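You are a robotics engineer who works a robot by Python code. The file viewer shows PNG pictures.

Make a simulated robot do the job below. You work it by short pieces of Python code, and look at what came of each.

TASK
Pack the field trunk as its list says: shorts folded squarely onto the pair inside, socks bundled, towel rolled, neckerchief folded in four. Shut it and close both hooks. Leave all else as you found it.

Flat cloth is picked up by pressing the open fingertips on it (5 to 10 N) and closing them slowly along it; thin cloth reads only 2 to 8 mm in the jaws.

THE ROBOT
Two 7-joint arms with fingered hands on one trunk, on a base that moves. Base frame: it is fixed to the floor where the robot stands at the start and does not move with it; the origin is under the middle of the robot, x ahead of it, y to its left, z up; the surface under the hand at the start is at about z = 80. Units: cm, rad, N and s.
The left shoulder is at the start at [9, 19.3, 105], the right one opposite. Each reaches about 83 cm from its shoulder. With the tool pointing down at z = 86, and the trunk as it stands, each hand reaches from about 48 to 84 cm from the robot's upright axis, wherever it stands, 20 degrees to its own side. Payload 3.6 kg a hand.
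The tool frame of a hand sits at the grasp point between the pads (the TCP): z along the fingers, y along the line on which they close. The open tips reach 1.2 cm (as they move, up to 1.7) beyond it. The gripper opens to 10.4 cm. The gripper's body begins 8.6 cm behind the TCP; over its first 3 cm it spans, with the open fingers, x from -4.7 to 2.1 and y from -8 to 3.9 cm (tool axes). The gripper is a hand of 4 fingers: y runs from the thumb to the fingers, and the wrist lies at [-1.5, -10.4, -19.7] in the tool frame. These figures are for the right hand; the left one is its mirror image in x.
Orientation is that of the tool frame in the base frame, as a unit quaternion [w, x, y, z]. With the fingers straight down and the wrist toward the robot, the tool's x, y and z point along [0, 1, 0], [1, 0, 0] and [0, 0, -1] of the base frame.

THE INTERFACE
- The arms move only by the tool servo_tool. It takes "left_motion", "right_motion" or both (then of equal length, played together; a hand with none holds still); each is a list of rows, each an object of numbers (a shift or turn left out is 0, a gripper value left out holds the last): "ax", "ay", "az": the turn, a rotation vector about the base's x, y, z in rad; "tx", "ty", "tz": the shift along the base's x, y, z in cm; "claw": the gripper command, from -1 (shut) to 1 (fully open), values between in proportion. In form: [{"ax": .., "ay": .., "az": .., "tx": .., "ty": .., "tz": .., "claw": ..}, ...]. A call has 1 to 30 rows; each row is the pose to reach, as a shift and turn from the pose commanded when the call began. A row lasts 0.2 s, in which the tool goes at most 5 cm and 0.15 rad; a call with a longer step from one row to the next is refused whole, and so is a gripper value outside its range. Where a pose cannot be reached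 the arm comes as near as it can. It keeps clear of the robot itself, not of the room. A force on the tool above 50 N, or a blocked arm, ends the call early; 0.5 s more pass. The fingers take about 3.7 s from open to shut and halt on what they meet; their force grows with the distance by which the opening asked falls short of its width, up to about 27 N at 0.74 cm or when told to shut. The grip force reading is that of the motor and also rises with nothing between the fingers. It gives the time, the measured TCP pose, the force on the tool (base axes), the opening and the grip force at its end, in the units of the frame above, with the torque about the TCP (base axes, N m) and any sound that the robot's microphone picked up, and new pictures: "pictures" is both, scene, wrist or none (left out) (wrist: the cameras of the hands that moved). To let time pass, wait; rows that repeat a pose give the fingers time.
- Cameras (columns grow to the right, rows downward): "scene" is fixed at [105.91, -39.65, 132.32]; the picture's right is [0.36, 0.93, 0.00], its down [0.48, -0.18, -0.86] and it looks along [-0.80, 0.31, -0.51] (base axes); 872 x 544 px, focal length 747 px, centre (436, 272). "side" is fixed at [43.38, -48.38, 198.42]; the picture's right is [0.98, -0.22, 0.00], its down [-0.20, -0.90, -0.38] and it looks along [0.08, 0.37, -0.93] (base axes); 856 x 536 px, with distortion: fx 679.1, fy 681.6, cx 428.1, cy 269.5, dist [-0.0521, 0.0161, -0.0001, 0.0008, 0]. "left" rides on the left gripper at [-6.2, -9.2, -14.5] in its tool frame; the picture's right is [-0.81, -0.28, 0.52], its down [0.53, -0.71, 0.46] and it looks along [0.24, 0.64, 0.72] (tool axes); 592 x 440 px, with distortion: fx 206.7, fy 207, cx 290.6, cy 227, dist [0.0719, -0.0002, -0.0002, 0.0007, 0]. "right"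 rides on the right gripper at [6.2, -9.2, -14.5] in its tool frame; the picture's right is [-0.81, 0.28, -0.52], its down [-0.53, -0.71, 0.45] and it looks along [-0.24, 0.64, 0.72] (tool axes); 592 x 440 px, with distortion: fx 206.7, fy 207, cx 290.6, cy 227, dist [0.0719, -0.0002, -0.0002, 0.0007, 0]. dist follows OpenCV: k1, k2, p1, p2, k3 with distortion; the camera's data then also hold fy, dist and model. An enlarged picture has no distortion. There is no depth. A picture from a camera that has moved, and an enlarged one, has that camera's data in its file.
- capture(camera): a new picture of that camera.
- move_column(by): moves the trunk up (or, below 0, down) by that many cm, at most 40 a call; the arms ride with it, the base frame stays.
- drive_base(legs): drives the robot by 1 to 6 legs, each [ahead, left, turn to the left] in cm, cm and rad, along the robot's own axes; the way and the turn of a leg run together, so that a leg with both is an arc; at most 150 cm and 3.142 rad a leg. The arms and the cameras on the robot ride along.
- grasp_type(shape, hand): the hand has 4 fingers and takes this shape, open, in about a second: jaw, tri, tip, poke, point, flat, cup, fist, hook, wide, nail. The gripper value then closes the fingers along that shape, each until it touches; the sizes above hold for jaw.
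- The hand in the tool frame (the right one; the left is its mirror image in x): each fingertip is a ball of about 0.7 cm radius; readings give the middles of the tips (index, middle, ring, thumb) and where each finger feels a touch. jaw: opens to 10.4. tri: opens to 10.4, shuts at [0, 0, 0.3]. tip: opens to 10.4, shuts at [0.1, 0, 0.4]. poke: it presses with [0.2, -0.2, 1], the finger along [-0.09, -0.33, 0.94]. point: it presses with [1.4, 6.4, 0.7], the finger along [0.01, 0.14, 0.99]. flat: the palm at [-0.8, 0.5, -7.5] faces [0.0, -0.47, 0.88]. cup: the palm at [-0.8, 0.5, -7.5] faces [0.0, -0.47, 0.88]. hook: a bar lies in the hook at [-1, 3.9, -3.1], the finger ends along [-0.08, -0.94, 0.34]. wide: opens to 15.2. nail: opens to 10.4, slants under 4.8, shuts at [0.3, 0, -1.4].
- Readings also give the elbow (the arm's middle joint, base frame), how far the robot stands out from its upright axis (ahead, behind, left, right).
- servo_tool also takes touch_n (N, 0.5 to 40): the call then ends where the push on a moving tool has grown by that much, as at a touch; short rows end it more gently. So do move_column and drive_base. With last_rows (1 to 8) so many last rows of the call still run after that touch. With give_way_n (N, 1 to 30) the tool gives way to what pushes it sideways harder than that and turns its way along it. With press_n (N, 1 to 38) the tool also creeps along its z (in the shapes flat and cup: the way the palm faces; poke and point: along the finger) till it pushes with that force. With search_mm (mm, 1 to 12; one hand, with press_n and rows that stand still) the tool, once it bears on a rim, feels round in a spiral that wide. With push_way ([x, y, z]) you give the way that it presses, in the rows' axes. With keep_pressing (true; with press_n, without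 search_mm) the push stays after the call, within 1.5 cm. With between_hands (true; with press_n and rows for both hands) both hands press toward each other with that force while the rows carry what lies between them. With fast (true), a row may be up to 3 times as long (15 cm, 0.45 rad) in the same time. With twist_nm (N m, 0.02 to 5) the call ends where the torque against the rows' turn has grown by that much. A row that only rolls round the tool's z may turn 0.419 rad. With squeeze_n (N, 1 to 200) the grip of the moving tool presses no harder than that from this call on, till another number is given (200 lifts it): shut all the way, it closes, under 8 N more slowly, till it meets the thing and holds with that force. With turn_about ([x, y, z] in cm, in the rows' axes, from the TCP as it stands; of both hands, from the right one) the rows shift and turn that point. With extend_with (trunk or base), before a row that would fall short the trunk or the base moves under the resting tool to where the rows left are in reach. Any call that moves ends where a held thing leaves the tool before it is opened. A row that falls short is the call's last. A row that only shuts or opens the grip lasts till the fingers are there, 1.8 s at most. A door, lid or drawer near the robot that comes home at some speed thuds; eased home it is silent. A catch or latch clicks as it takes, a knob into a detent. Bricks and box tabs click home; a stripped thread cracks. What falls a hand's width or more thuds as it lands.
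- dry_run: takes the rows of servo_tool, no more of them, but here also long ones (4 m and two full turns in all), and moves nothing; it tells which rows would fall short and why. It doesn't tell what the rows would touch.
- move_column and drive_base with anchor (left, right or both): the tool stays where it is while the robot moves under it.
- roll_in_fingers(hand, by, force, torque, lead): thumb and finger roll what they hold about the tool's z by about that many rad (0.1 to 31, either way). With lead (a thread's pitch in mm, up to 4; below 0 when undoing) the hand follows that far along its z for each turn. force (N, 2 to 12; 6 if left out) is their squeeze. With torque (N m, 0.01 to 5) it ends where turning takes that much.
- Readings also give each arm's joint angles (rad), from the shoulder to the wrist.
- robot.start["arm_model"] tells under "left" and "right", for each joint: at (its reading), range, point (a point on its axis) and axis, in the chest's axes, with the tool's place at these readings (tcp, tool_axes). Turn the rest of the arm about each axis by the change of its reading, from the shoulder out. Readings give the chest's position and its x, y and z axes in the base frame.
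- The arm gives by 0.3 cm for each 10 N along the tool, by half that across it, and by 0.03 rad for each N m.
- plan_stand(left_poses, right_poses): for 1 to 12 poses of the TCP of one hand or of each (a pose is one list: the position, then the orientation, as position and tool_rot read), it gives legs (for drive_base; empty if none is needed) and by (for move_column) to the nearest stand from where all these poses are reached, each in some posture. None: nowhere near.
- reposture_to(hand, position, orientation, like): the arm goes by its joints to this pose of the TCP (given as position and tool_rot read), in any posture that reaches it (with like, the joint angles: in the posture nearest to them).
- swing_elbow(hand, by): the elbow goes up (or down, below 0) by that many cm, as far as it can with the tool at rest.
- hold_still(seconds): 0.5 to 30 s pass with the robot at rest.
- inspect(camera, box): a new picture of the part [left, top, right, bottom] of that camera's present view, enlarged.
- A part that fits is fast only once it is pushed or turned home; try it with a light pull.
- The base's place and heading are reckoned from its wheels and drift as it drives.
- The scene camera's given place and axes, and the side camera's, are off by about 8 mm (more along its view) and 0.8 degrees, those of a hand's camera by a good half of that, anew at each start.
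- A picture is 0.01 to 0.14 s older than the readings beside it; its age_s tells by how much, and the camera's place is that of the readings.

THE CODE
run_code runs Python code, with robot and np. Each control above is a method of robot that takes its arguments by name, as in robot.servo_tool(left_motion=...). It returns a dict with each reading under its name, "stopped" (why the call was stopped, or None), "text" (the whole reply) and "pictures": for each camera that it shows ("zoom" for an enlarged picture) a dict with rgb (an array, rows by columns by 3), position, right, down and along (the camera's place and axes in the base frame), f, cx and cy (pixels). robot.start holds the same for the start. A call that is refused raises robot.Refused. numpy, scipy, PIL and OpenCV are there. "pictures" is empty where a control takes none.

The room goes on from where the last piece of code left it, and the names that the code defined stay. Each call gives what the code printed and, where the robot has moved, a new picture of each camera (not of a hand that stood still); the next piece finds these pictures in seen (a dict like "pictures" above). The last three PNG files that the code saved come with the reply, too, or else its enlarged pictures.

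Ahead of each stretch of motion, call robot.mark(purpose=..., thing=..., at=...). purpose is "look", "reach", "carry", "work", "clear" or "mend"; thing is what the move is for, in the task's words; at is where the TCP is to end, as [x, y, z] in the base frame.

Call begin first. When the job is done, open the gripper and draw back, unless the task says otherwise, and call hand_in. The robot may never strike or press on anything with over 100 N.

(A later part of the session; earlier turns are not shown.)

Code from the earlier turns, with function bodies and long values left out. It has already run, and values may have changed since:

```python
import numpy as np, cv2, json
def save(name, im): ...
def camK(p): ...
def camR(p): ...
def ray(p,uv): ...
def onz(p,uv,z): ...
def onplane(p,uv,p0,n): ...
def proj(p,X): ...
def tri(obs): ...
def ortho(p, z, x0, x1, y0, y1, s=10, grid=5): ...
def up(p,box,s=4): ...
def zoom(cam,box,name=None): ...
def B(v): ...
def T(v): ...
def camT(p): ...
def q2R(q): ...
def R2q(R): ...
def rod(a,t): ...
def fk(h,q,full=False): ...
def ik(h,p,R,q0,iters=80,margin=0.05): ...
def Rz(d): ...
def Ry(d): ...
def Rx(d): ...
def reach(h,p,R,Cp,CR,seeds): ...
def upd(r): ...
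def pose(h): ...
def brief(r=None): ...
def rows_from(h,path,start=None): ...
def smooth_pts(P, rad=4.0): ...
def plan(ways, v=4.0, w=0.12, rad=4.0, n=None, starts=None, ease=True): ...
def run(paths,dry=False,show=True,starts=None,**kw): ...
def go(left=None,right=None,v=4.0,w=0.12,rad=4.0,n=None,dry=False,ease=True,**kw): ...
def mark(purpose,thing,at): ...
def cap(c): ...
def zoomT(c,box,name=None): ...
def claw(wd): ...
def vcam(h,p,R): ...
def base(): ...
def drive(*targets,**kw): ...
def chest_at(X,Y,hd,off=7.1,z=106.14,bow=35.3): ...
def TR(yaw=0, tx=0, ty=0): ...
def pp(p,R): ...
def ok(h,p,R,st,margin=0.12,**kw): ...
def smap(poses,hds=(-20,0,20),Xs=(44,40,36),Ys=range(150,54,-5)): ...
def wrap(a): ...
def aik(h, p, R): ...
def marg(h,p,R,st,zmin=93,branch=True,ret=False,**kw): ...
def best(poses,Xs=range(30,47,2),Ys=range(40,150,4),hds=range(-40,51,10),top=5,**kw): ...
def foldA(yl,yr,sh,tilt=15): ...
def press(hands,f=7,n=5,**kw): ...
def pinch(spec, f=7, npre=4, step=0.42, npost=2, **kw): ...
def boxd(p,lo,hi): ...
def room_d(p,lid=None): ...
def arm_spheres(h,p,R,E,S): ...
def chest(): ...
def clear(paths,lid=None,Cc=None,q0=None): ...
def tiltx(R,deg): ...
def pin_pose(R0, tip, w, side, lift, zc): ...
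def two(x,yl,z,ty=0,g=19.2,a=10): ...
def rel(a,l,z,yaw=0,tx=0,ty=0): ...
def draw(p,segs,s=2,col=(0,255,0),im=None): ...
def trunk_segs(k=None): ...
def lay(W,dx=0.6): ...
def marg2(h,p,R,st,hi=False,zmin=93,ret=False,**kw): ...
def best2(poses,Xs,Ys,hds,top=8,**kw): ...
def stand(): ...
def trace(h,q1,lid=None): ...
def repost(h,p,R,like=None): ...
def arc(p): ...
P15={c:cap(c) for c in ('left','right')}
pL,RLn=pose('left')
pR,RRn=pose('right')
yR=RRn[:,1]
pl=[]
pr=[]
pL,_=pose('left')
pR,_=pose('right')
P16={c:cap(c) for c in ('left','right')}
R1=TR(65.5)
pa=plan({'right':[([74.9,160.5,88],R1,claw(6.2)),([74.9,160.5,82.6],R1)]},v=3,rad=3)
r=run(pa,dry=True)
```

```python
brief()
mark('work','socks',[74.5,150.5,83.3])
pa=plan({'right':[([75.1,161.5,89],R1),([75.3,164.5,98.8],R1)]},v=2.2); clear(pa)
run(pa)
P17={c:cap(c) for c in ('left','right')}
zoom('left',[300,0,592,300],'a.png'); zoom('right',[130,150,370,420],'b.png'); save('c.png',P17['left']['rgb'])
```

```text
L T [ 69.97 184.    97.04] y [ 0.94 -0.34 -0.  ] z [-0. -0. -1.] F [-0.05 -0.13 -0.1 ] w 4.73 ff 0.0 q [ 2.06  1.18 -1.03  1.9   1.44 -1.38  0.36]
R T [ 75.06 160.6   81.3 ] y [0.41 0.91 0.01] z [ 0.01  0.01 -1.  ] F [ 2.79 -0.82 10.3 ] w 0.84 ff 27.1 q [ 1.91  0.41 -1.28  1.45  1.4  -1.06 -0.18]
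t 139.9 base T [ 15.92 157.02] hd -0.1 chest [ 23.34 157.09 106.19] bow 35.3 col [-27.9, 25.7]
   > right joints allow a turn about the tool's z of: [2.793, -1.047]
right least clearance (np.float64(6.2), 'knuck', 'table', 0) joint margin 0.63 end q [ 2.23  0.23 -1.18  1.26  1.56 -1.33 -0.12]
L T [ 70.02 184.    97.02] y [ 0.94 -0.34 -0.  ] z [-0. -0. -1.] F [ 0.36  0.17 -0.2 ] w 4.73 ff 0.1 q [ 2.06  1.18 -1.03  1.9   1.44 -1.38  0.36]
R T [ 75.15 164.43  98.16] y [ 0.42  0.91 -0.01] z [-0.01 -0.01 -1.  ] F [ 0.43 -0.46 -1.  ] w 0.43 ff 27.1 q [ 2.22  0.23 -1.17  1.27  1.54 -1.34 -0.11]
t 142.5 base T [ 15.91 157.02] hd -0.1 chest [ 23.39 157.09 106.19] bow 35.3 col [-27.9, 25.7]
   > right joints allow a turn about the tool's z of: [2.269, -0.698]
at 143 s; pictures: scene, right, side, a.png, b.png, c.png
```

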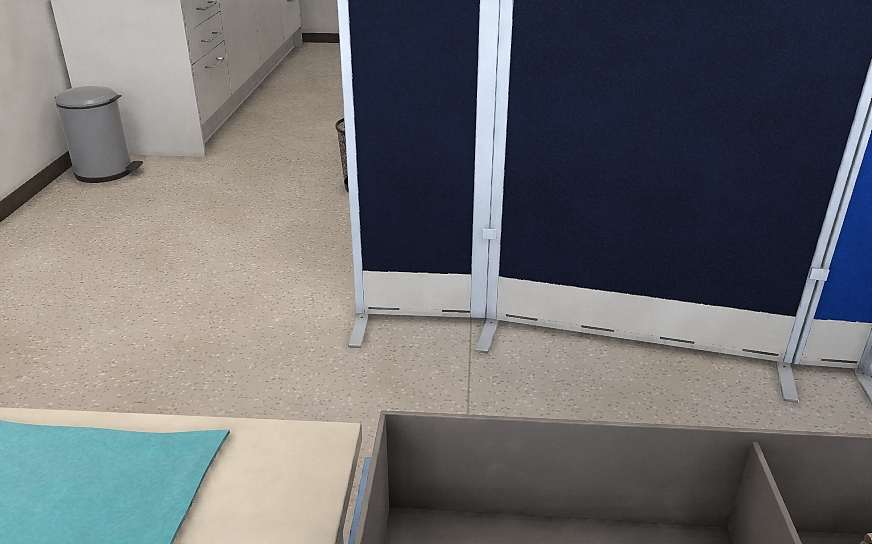

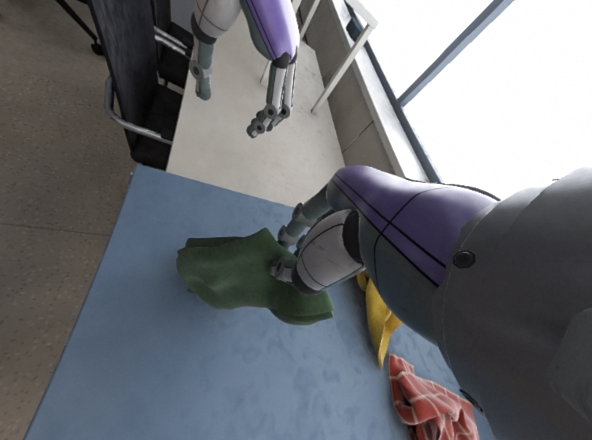

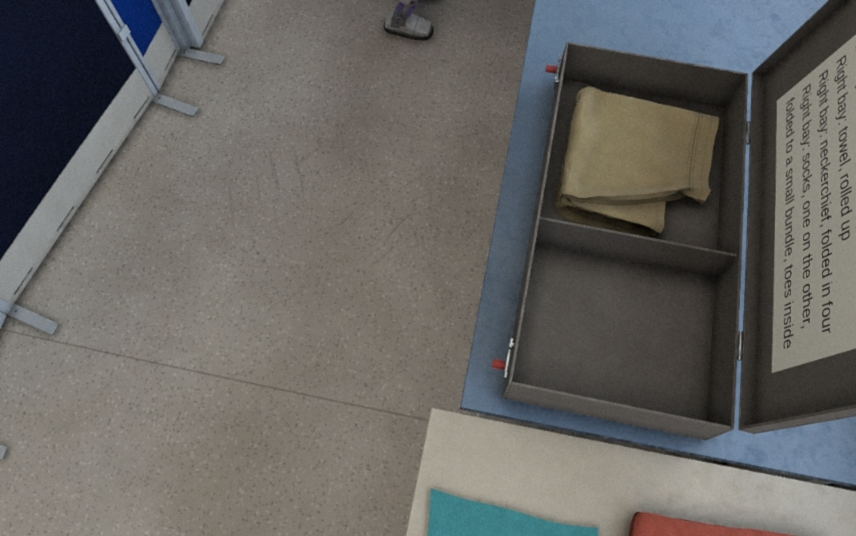

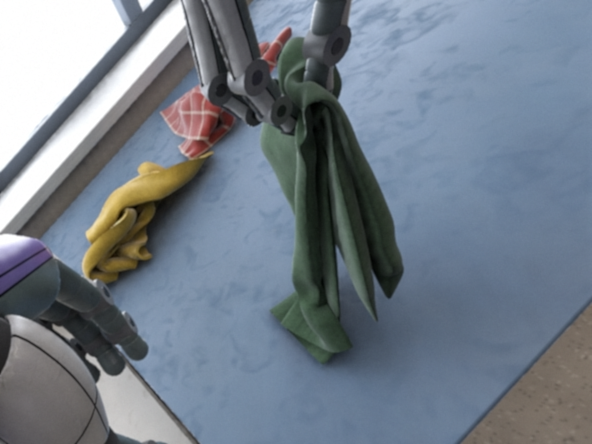

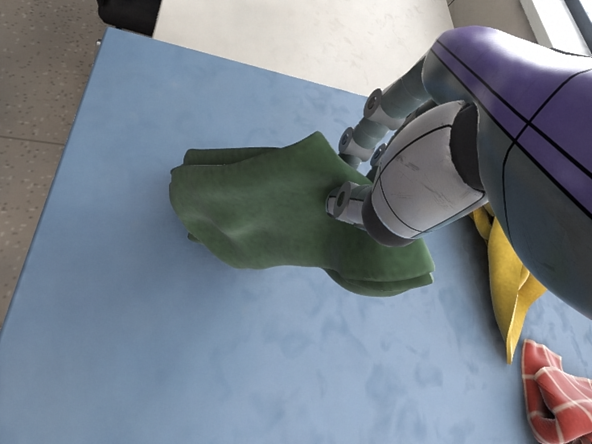

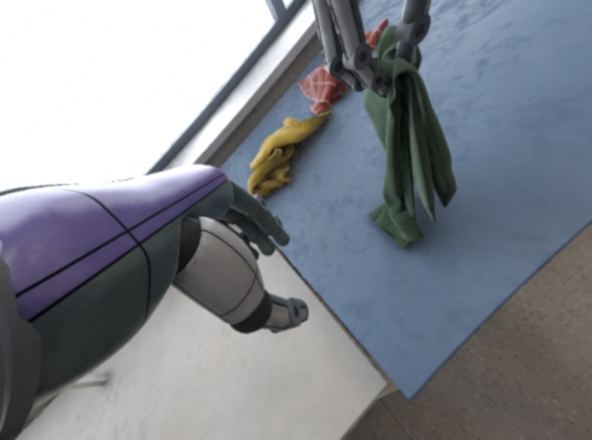

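```python
print(onz(P17['left'],(402,243),80.6),onz(P17['left'],(372,212),80.6))
mark('work','socks',[74.3,145,83.3])
Wp=[([75,158.5,95.3],R1@Rx(-10)),([74.7,152.5,91.3],R1@Rx(-18)),([74.4,147.5,86.8],R1@Rx(-20)),([74.3,145,83.4],R1@Rx(-20))]
pa=plan({'right':Wp},v=1.7,rad=3); clear(pa); r=run(pa,dry=True)
if 'every row is in reach' in r['text']:
    run(pa)
    P18={c:cap(c) for c in ('left','right')}
    zoom('left',[360,0,592,240],'a.png'); zoom('right',[130,100,370,380],'b.png'); save('c.png',ortho(P18['left'],81.3,60,95,135,180,s=14,grid=5))
```

```text
[ 70.44 172.63  80.6 ] [ 77.23 170.72  80.6 ]
right least clearance (np.float64(6.3), 'thumbbase', 'table', 16) joint margin 0.66 end q [ 1.59  0.88 -0.93  1.65  1.79 -0.9  -0.69]
dry: every row is in reach
right fingertips at the last pose, as now bent (base frame): [[127.8, 102.8, 83.4], [129.1, 101.2, 83.4], [129.9, 99.6, 83.5], [126.9, 101.2, 83.0]]
L T [ 70.02 184.    97.01] y [ 0.94 -0.34 -0.  ] z [-0. -0. -1.] F [ 0.18  0.08 -0.1 ] w 4.73 ff 0.1 q [ 2.06  1.18 -1.03  1.9   1.44 -1.38  0.36]
R T [ 74.32 144.97  83.36] y [0.39 0.86 0.34] z [ 0.14  0.31 -0.94] F [ 0.74 -0.65 -0.7 ] w 0.43 ff 27.2 q [ 1.59  0.88 -0.93  1.64  1.79 -0.91 -0.69]
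t 146.7 base T [ 15.91 157.02] hd -0.1 chest [ 23.4  157.09 106.18] bow 35.3 col [-27.9, 25.7]
   > right joints allow a turn about the tool's z of: [3.316, -2.443]
at 147 s; pictures: scene, right, side, a.png, b.png, c.png
```

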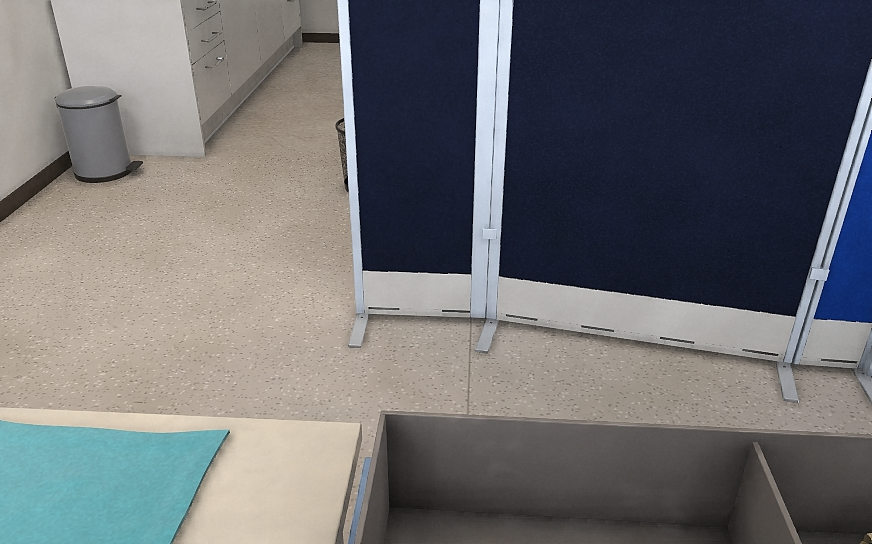

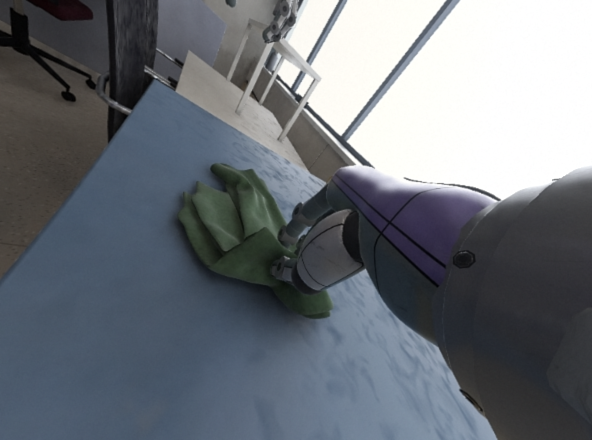

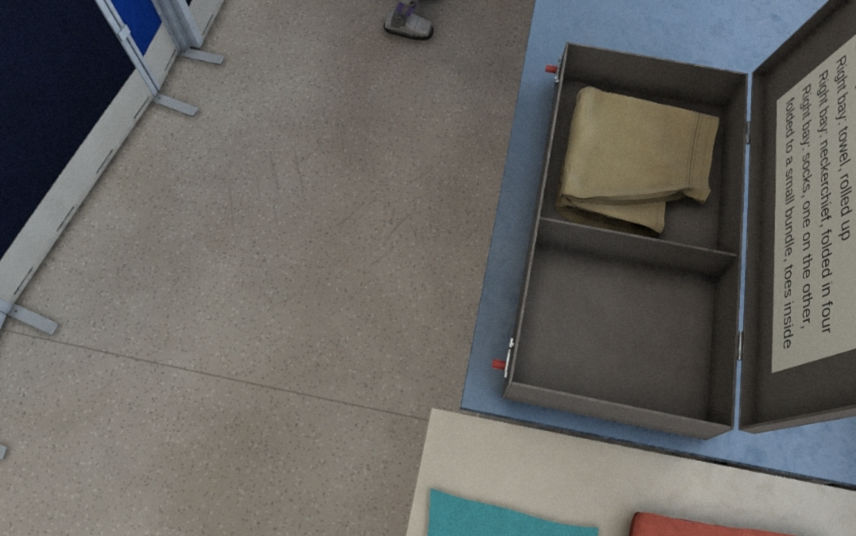

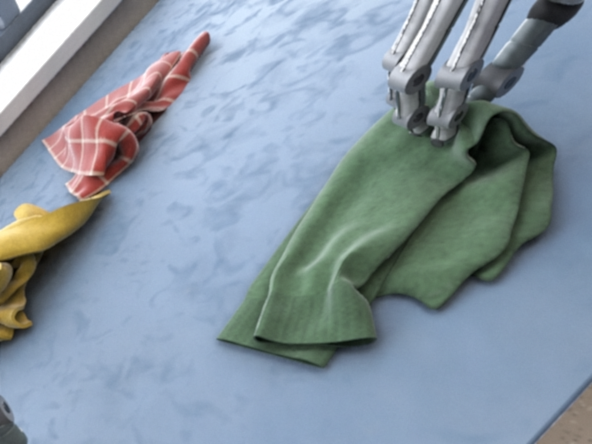

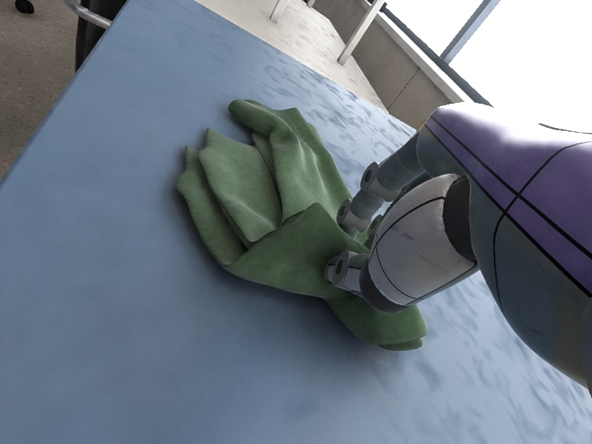

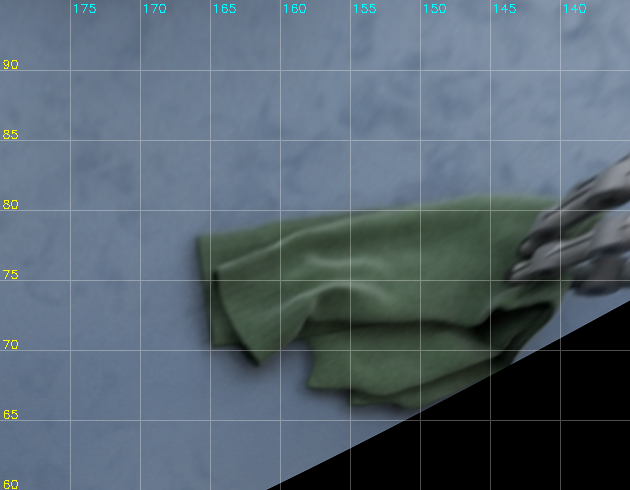

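```python
mark('mend','socks',[68,143,83.4])
R2=Rz(5)@R1@Rx(-20)
pa=plan({'right':[([72,144.3,86.5],R1@Rx(-20)),([68,143,83.6],R2)]},v=1.3,rad=2); clear(pa); r=run(pa,dry=True)
if 'every row is in reach' in r['text']:
    run(pa)
    P18={c:cap(c) for c in ('left','right')}
    zoom('left',[360,0,592,240],'a.png'); zoom('right',[130,100,370,380],'b.png'); save('c.png',ortho(P18['left'],81.3,55,90,135,180,s=14,grid=5))
```

```text
right least clearance (np.float64(6.5), 'thumbbase', 'table', 8) joint margin 0.67 end q [ 1.49  1.06 -0.88  1.85  1.9  -0.91 -0.76]
dry: every row is in reach
right fingertips at the last pose, as now bent (base frame): [[121.1, 103.7, 83.6], [122.6, 102.2, 83.6], [123.4, 100.6, 83.7], [120.4, 102.0, 83.2]]
L T [ 70.02 184.    97.01] y [ 0.94 -0.34 -0.  ] z [-0. -0. -1.] F [ 0.13 -0.05  0.1 ] w 4.73 ff 0.0 q [ 2.06  1.18 -1.03  1.9   1.45 -1.38  0.36]
R T [ 67.96 142.99  83.61] y [0.31 0.88 0.35] z [ 0.12  0.33 -0.94] F [ 0.64 -0.7  -0.4 ] w 0.43 ff 27.5 q [ 1.49  1.06 -0.88  1.85  1.91 -0.9  -0.77]
t 149.0 base T [ 15.91 157.02] hd -0.1 chest [ 23.41 157.09 106.17] bow 35.3 col [-27.9, 25.7]
   > right joints allow a turn about the tool's z of: [3.142, -2.618]
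at 149 s; pictures: scene, right, side, a.png, b.png, c.png
```

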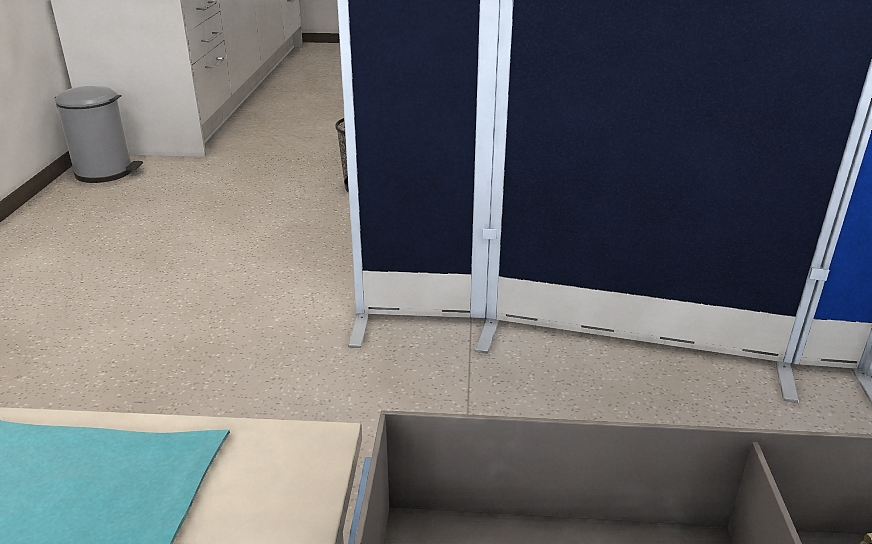

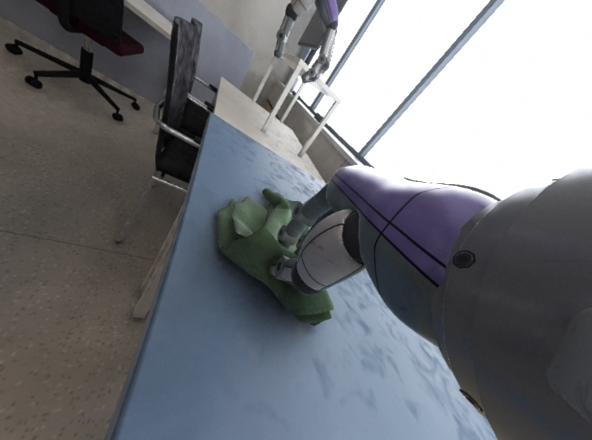

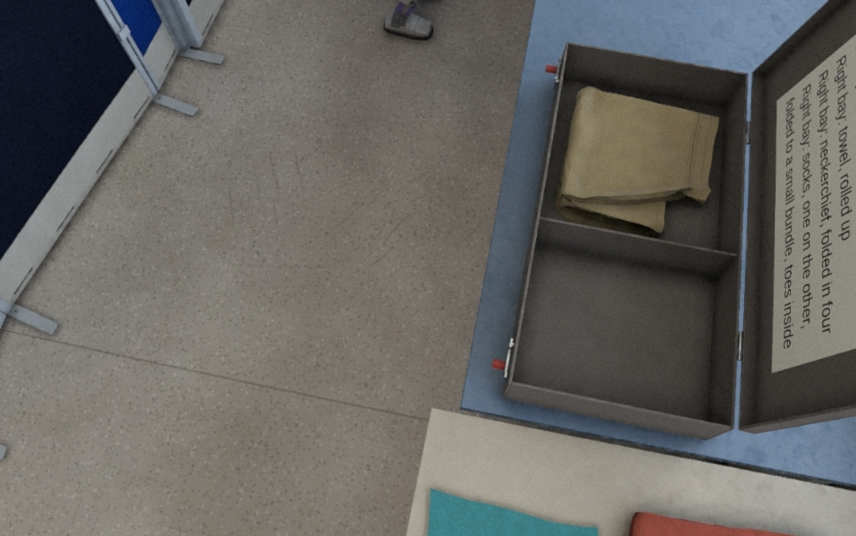

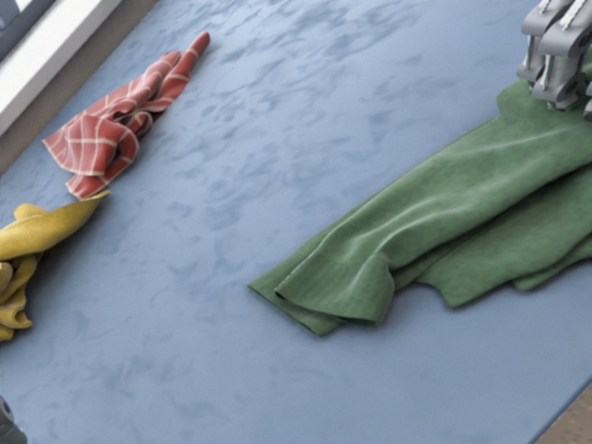

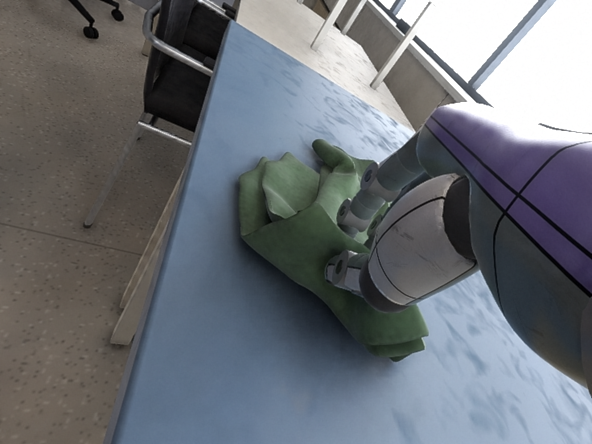

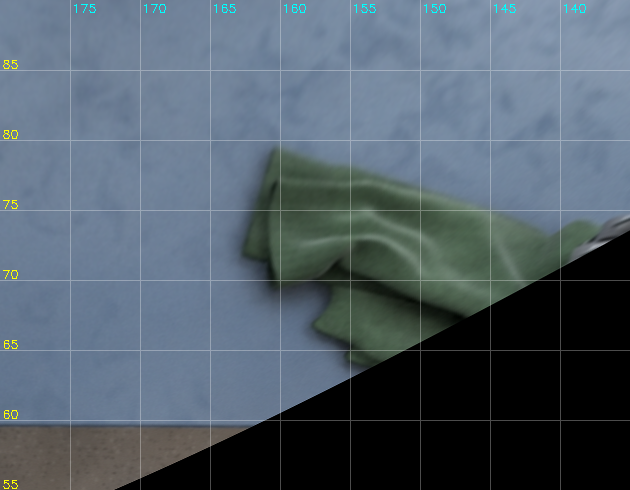

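```python
mark('mend','socks',[68.3,159.6,81.6])
pa=plan({'left':[([74.4,159.5,88],TR(-18)),([74.4,158.8,82.3],TR(-18))]},v=3.5,rad=4); 
pb=plan({'left':[([68.3,159.6,82.3],TR(-2))]},v=0.9,w=0.05,starts={'left':pa['left'][-1][:2]})
full={'left':pa['left']+pb['left']}; clear(full); r=run(full,dry=True)
if 'every row is in reach' in r['text']:
    run(pa,show=False)
    p0,R0=pa['left'][-1][:2]
    run({'left':[(p0,R0,None)]*6+pb['left']},starts={'left':(p0,R0)},press_n=3)
    P19={c:cap(c) for c in ('left','right')}
    zoom('right',[130,100,370,380],'b.png'); save('c.png',ortho(P19['left'],81.3,55,90,135,180,s=14,grid=5)); save('a.png',P19['right']['rgb'])
```

```text
left least clearance (np.float64(6.4), 'knuck', 'table', 20) joint margin 0.37 end q [ 1.89  0.53 -1.34  2.05  0.73 -1.64  1.36]
dry: every row is in reach
left fingertips at the last pose, as now bent (base frame): [[130.7, 115.2, 81.9], [131.5, 116.7, 81.9], [132.2, 118.2, 82.3], [125.2, 118.6, 82.0]]
L T [ 68.29 159.59  81.34] y [ 1.   -0.04  0.01] z [ 0.01  0.01 -1.  ] F [1.18 0.31 2.1 ] w 5.14 ff 0.0 q [ 1.84  0.52 -1.32  2.05  0.69 -1.65  1.33]
R T [ 67.96 143.    83.61] y [0.31 0.88 0.35] z [ 0.12  0.33 -0.94] F [ 0.77 -0.97 -0.6 ] w 0.43 ff 27.4 q [ 1.49  1.06 -0.88  1.85  1.91 -0.9  -0.77]
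t 155.7 base T [ 15.91 157.02] hd -0.1 chest [ 23.39 157.08 106.19] bow 35.3 col [-27.9, 25.7]
   > left joints allow a turn about the tool's z of: [4.014, -1.745]
at 156 s; pictures: scene, left, side, b.png, c.png, a.png
```

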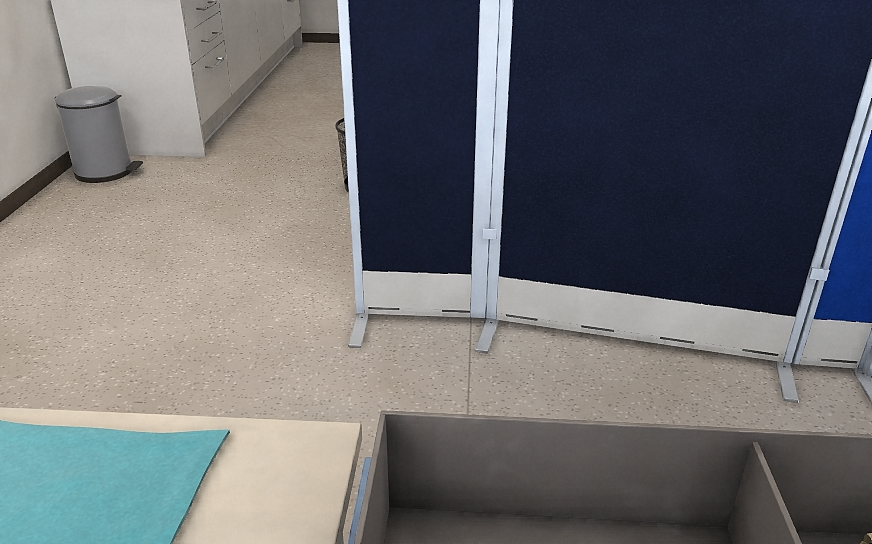

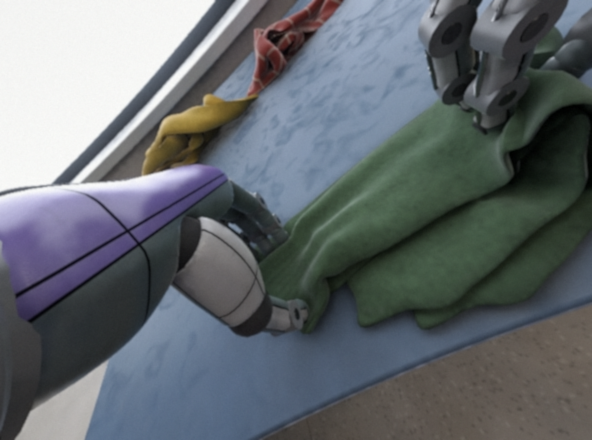

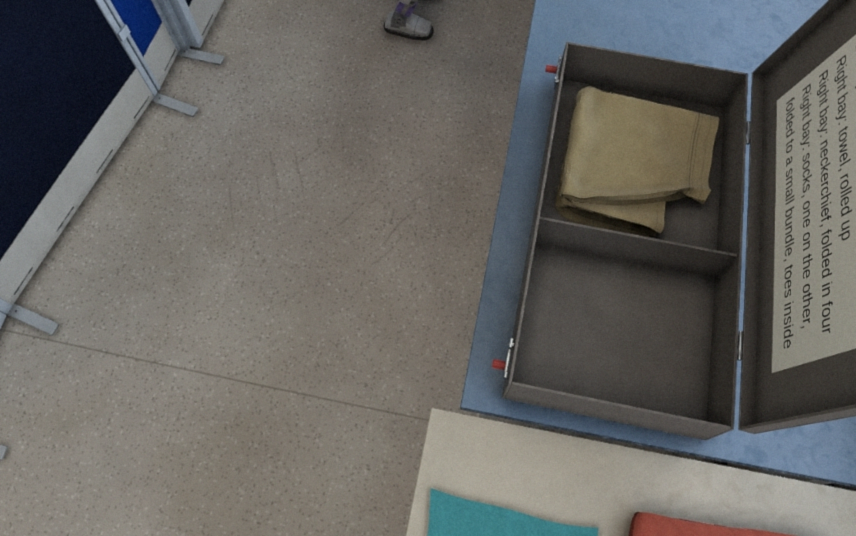

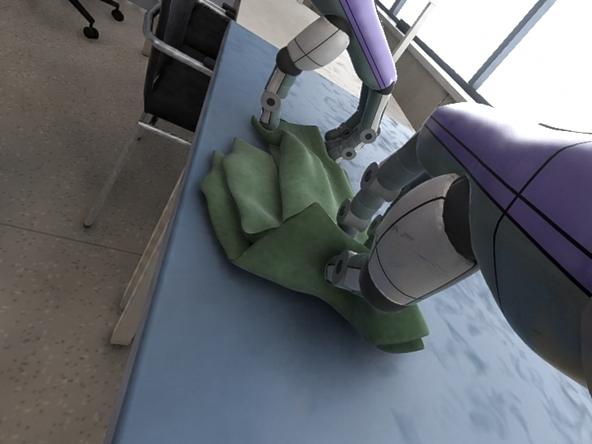

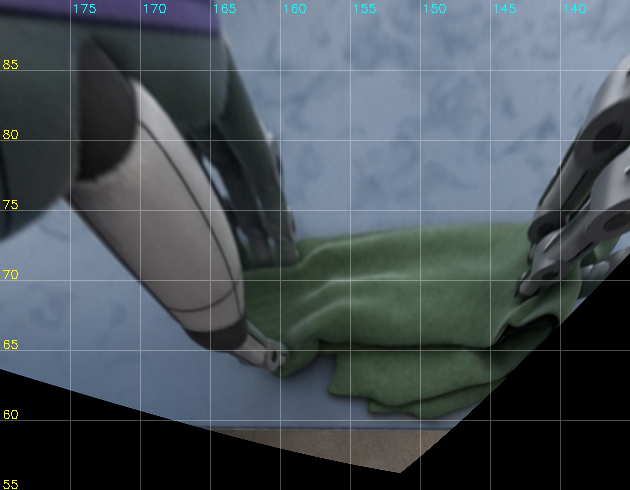

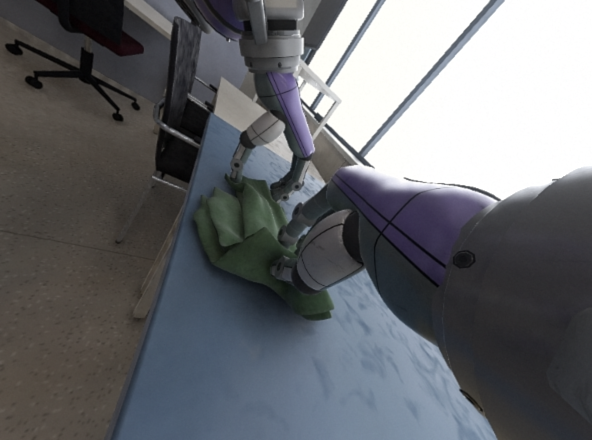

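```python
mark('mend','socks',[64.3,159,82.8])
pinch({'left':0},f=7,npre=2)
pL,RLn=pose('left'); print(pL)
go(left=[(pL+[0,-0.8,6],None),([64.3,158.5,87],TR(8)),([64.3,159.2,83.2],TR(10))],v=1.5,rad=2.5)
P19={c:cap(c) for c in ('left','right')}
zoom('right',[130,100,370,380],'b.png'); save('c.png',ortho(P19['left'],81.3,55,90,135,180,s=14,grid=5))
```

```text
L T [ 68.35 159.66  81.26] y [ 1.   -0.04  0.01] z [ 0.01  0.   -1.  ] F [0.38 1.82 7.5 ] w 0.7 ff 26.8 q [ 1.83  0.52 -1.32  2.05  0.68 -1.65  1.33]
R T [ 67.94 143.02  83.63] y [0.31 0.88 0.35] z [ 0.12  0.33 -0.94] F [ 0.64 -0.7  -0.5 ] w 0.43 ff 27.1 q [ 1.49  1.06 -0.88  1.85  1.91 -0.9  -0.77]
t 161.8 base T [ 15.91 157.03] hd -0.1 chest [ 23.35 157.11 106.19] bow 35.3 col [-27.9, 25.7]
   > left joints allow a turn about the tool's z of: [4.014, -1.745]
[ 68.35 159.66  81.26]
L T [ 64.21 159.16  82.81] y [ 0.99  0.17 -0.  ] z [-0.  0. -1.] F [ 0.4  -0.15  0.2 ] w 0.55 ff 27.3 q [ 2.06  0.47 -1.53  2.15  0.84 -1.78  1.77]
R T [ 67.96 143.01  83.62] y [0.31 0.88 0.35] z [ 0.12  0.33 -0.94] F [ 0.73 -0.88 -0.6 ] w 0.43 ff 26.3 q [ 1.49  1.06 -0.89  1.84  1.91 -0.9  -0.77]
t 164.8 base T [ 15.91 157.02] hd -0.1 chest [ 23.38 157.1  106.24] bow 35.3 col [-27.9, 25.7]
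   > left joints allow a turn about the tool's z of: [4.363, -1.396]
at 165 s; pictures: scene, left, side, b.png, c.png
```

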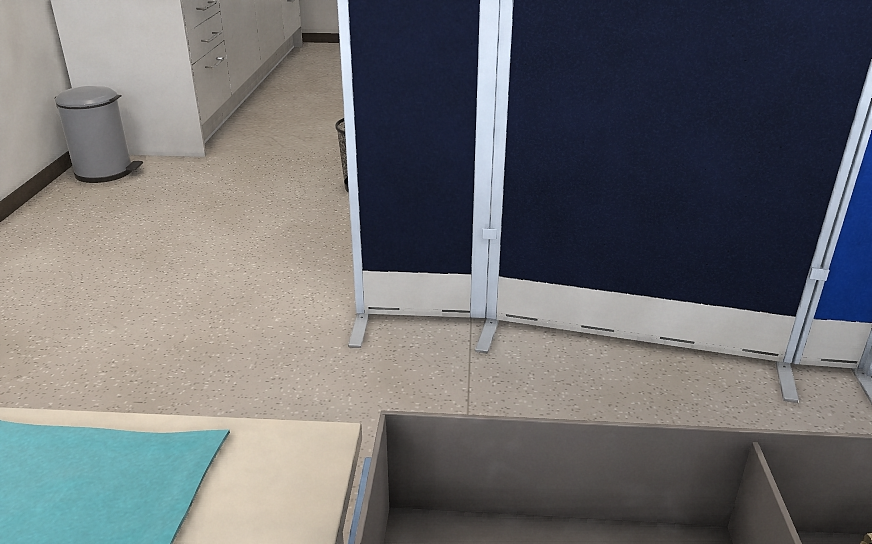

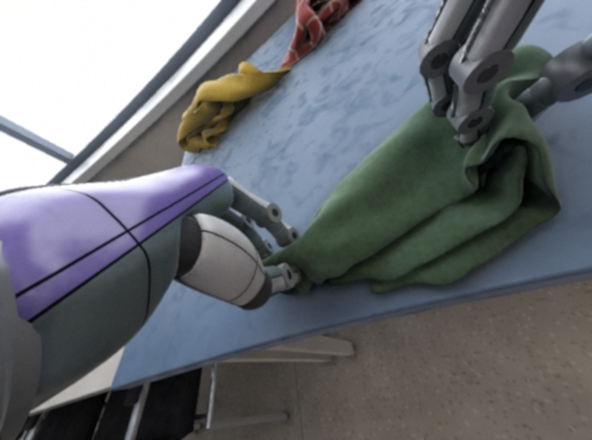

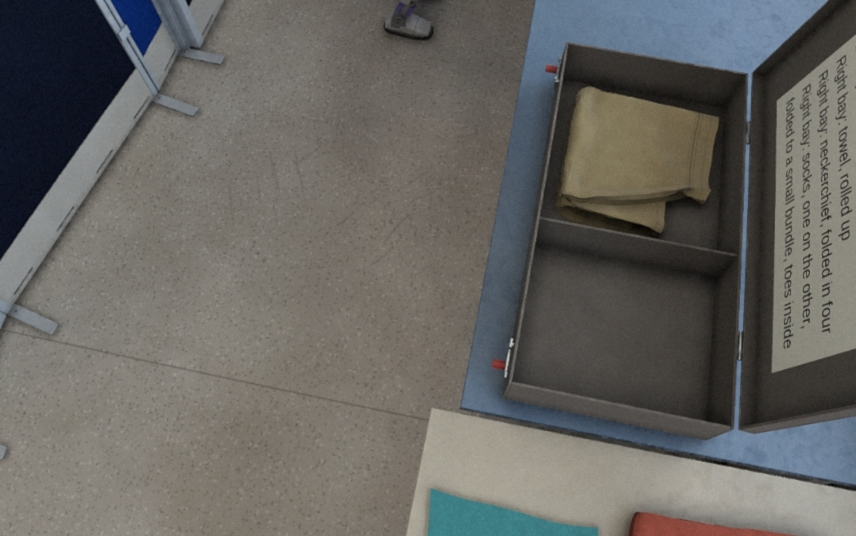

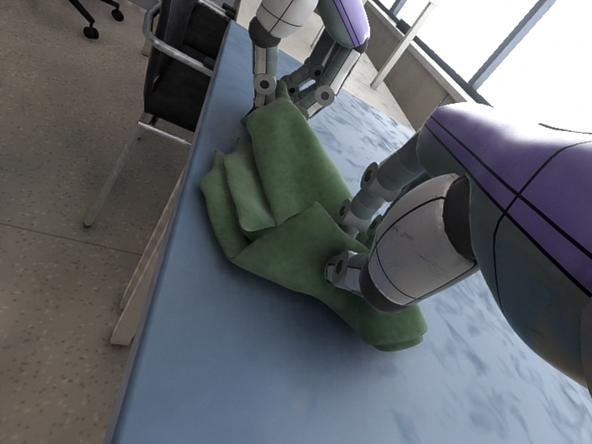

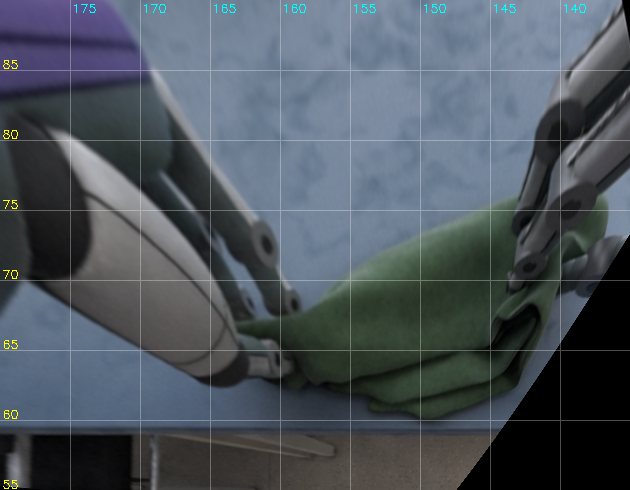

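```python
pL,RLn=pose('left'); pR,RRn=pose('right')
mark('clear','socks',[66,158,94])
pl=[];pr=[]
for i,w in enumerate(np.linspace(0.6,4.6,8)[1:]):
    pl.append((pL+np.array([-0.6,0,0])*min(1,(i+1)/2),RLn,claw(w))); pr.append((pR+np.array([0,0,0.08*i]),RRn,claw(w)))
run({'left':pl,'right':pr},show=False)
pL,_=pose('left'); pR,_=pose('right')
pa=plan({'left':[(pL+[0,0,6],None),([66,156,93],TR(-70),claw(7.5))],'right':[(pR+[0,-1,6],None),([66,130,96],TR(35))]},v=3,w=0.13)
clear(pa); run(pa)
P20={c:cap(c) for c in ('left','right')}
save('b.png',ortho(P20['right'],81.5,55,85,132,172,s=18,grid=5))
save('c.png',ortho(P20['left'],81.5,55,85,132,172,s=18,grid=5))
```

```text
left least clearance (np.float64(8.1), 'knuck', 'table', 0) joint margin 0.15 end q [ 2.14  0.6  -1.26  1.85  1.59 -1.21  0.03]
right least clearance (np.float64(8.2), 'thumbbase', 'table', 0) joint margin 0.54 end q [ 1.89  1.28 -0.87  1.97  1.62 -1.35  0.06]
L T [ 65.99 155.95  93.01] y [ 0.34 -0.94 -0.  ] z [ 0.    0.01 -1.  ] F [-0.21  0.46  0.  ] w 7.54 ff 0.0 q [ 2.21  0.61 -1.35  1.85  1.64 -1.15  0.02]
R T [ 66.   129.97  95.98] y [0.82 0.58 0.  ] z [ 0.  0. -1.] F [ 0.2  -0.68 -0.5 ] w 4.46 ff 0.0 q [ 1.88  1.27 -0.84  1.97  1.62 -1.35  0.06]
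t 171.0 base T [ 15.91 157.02] hd -0.1 chest [ 23.39 157.09 106.19] bow 35.3 col [-27.9, 25.7]
   > left joints allow a turn about the tool's z of: [2.618, -3.491]
   > right joints allow a turn about the tool's z of: [3.142, -2.793]
at 171 s; pictures: scene, right, left, side, b.png, c.png
```

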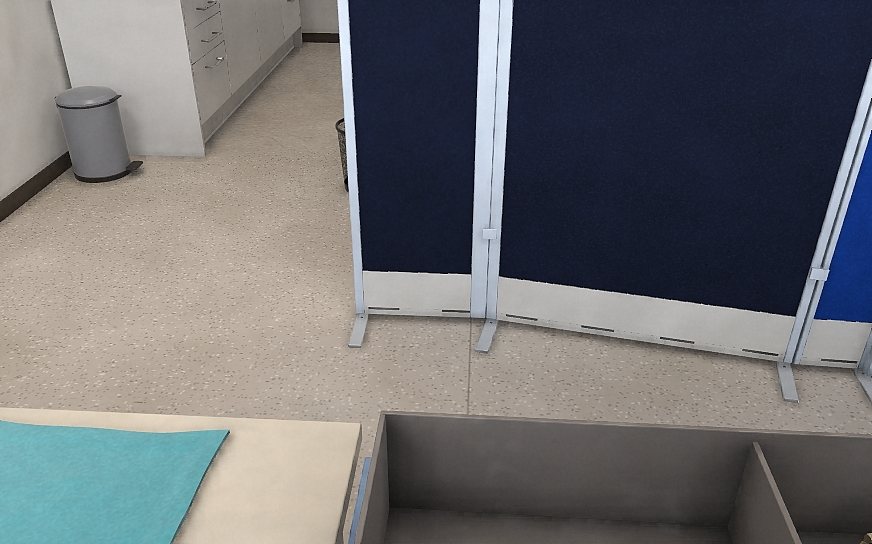

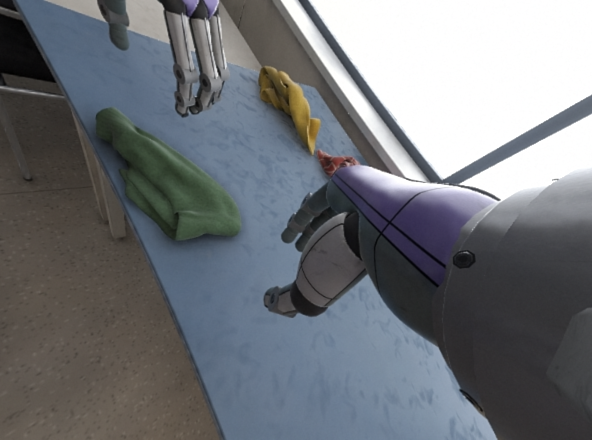

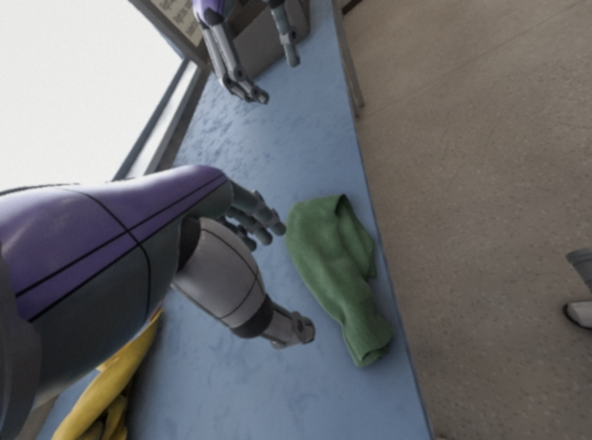

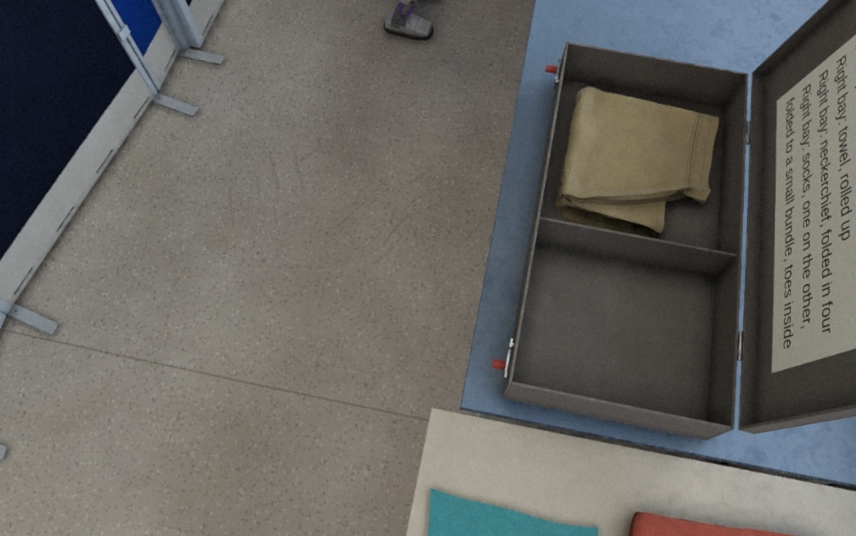

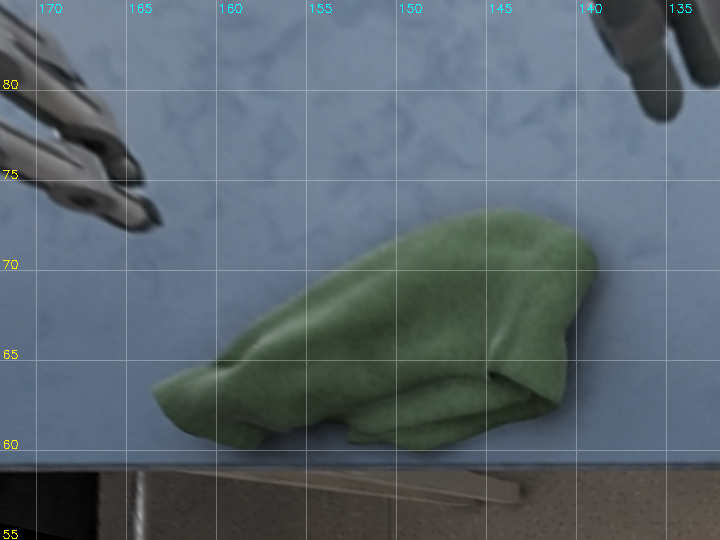

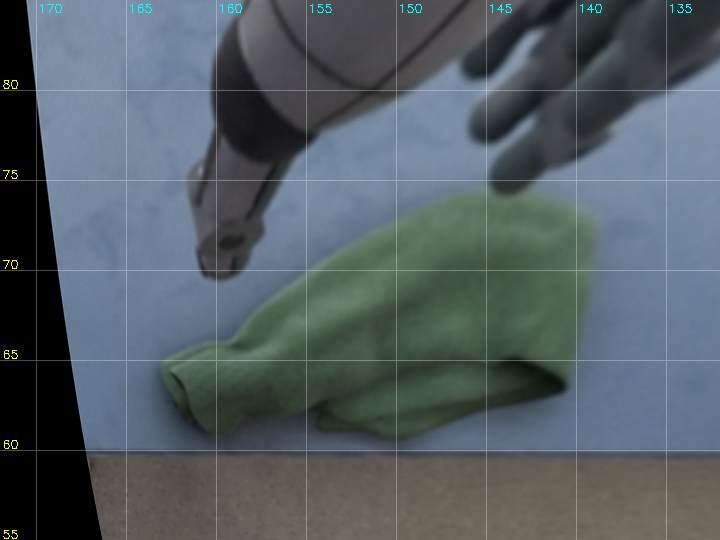

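```python
R3=TR(-78)
mark('reach','socks',[65.4,150.7,82])
go(left=[([65.4,150.7,88],R3,claw(7.2)),([65.4,150.7,83],R3)],v=2.5,rad=3,show=False)
pinch({'left':0},f=10,npre=8,step=0.45)
zoom('left',[180,130,420,400],'a.png'); zoom('right',[60,60,300,280],'b.png');
```

```text
L T [ 65.44 150.56  81.73] y [ 0.21 -0.98  0.01] z [ 0.   -0.01 -1.  ] F [ 0.21 -0.23 10.  ] w 1.03 ff 26.6 q [ 2.02  0.48 -1.48  1.77  1.49 -0.96 -0.09]
R T [ 65.95 129.99  96.  ] y [0.82 0.58 0.  ] z [ 0.  0. -1.] F [ 0.1  -0.94 -0.4 ] w 4.46 ff 0.0 q [ 1.9   1.28 -0.88  1.97  1.62 -1.34  0.06]
t 181.4 base T [ 15.91 157.02] hd -0.1 chest [ 23.33 157.1  106.23] bow 35.3 col [-27.9, 25.7]
   > left joints allow a turn about the tool's z of: [2.618, -3.142]
at 181 s; pictures: scene, left, side, a.png, b.png
```

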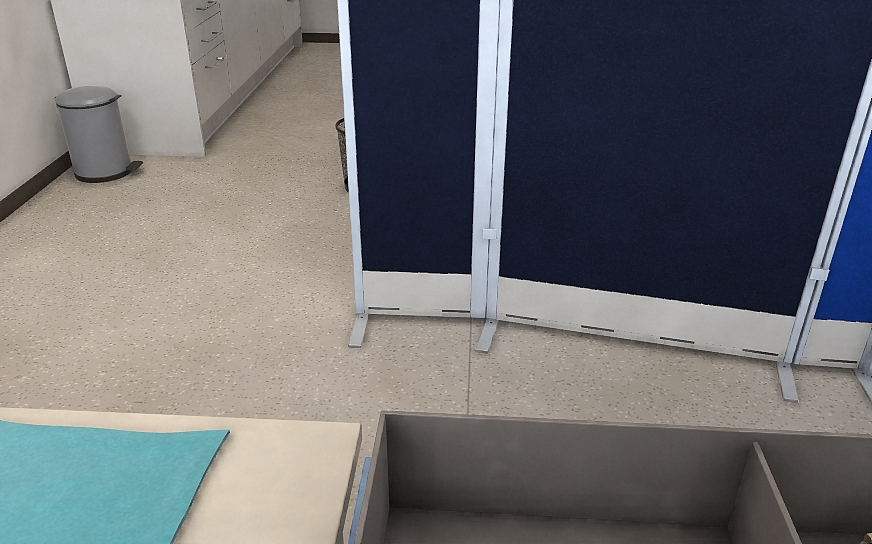

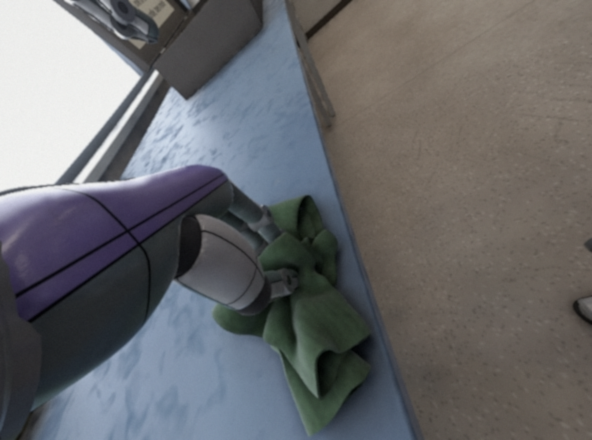

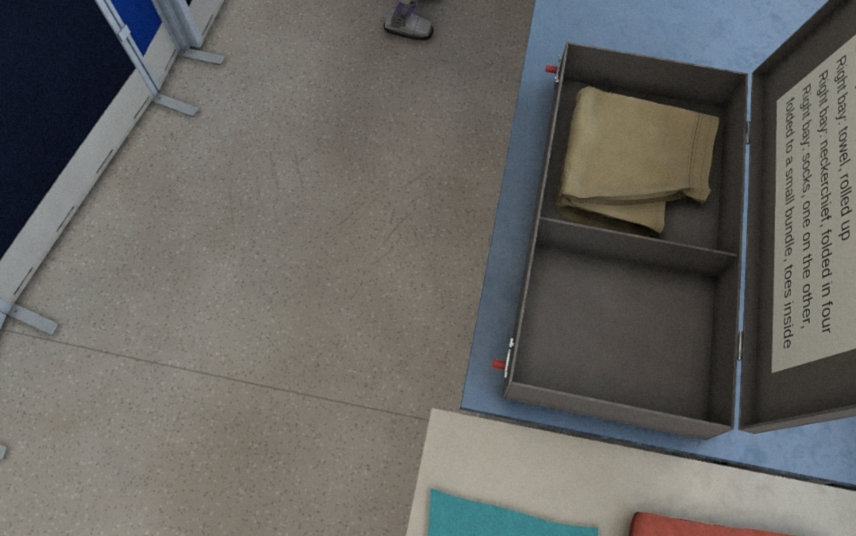

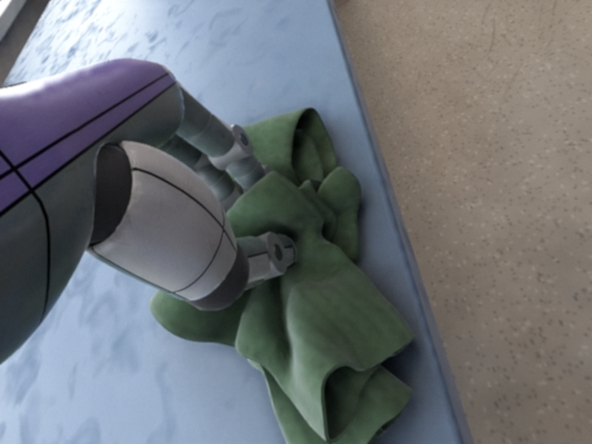

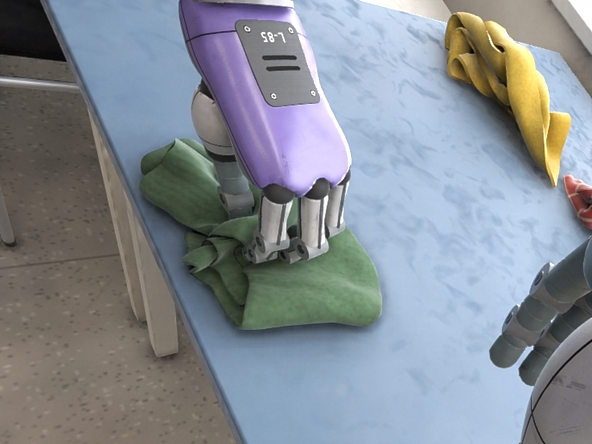

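```python
mark('carry','socks',[70,160,106])
go(left=[([66,151,95],R3)],v=2.2)
zoom('left',[180,130,420,400],'a.png'); zoom('right',[60,0,300,220],'b.png');
```

```text
L T [ 66.03 151.19  94.4 ] y [ 0.21 -0.98 -0.01] z [-0.    0.01 -1.  ] F [ 0.15  0.4  -0.4 ] w 0.48 ff 26.7 q [ 2.23  0.45 -1.33  1.71  1.71 -1.18 -0.1 ]
R T [ 66.02 129.99  95.97] y [0.82 0.58 0.  ] z [ 0.  0. -1.] F [ 0.36 -1.04 -0.1 ] w 4.46 ff 0.1 q [ 1.9   1.28 -0.88  1.97  1.62 -1.34  0.06]
t 183.7 base T [ 15.91 157.02] hd -0.1 chest [ 23.38 157.09 106.25] bow 35.3 col [-27.9, 25.7]
   > left joints allow a turn about the tool's z of: [1.745, -3.491]
at 185 s; pictures: scene, left, side, a.png, b.png
```

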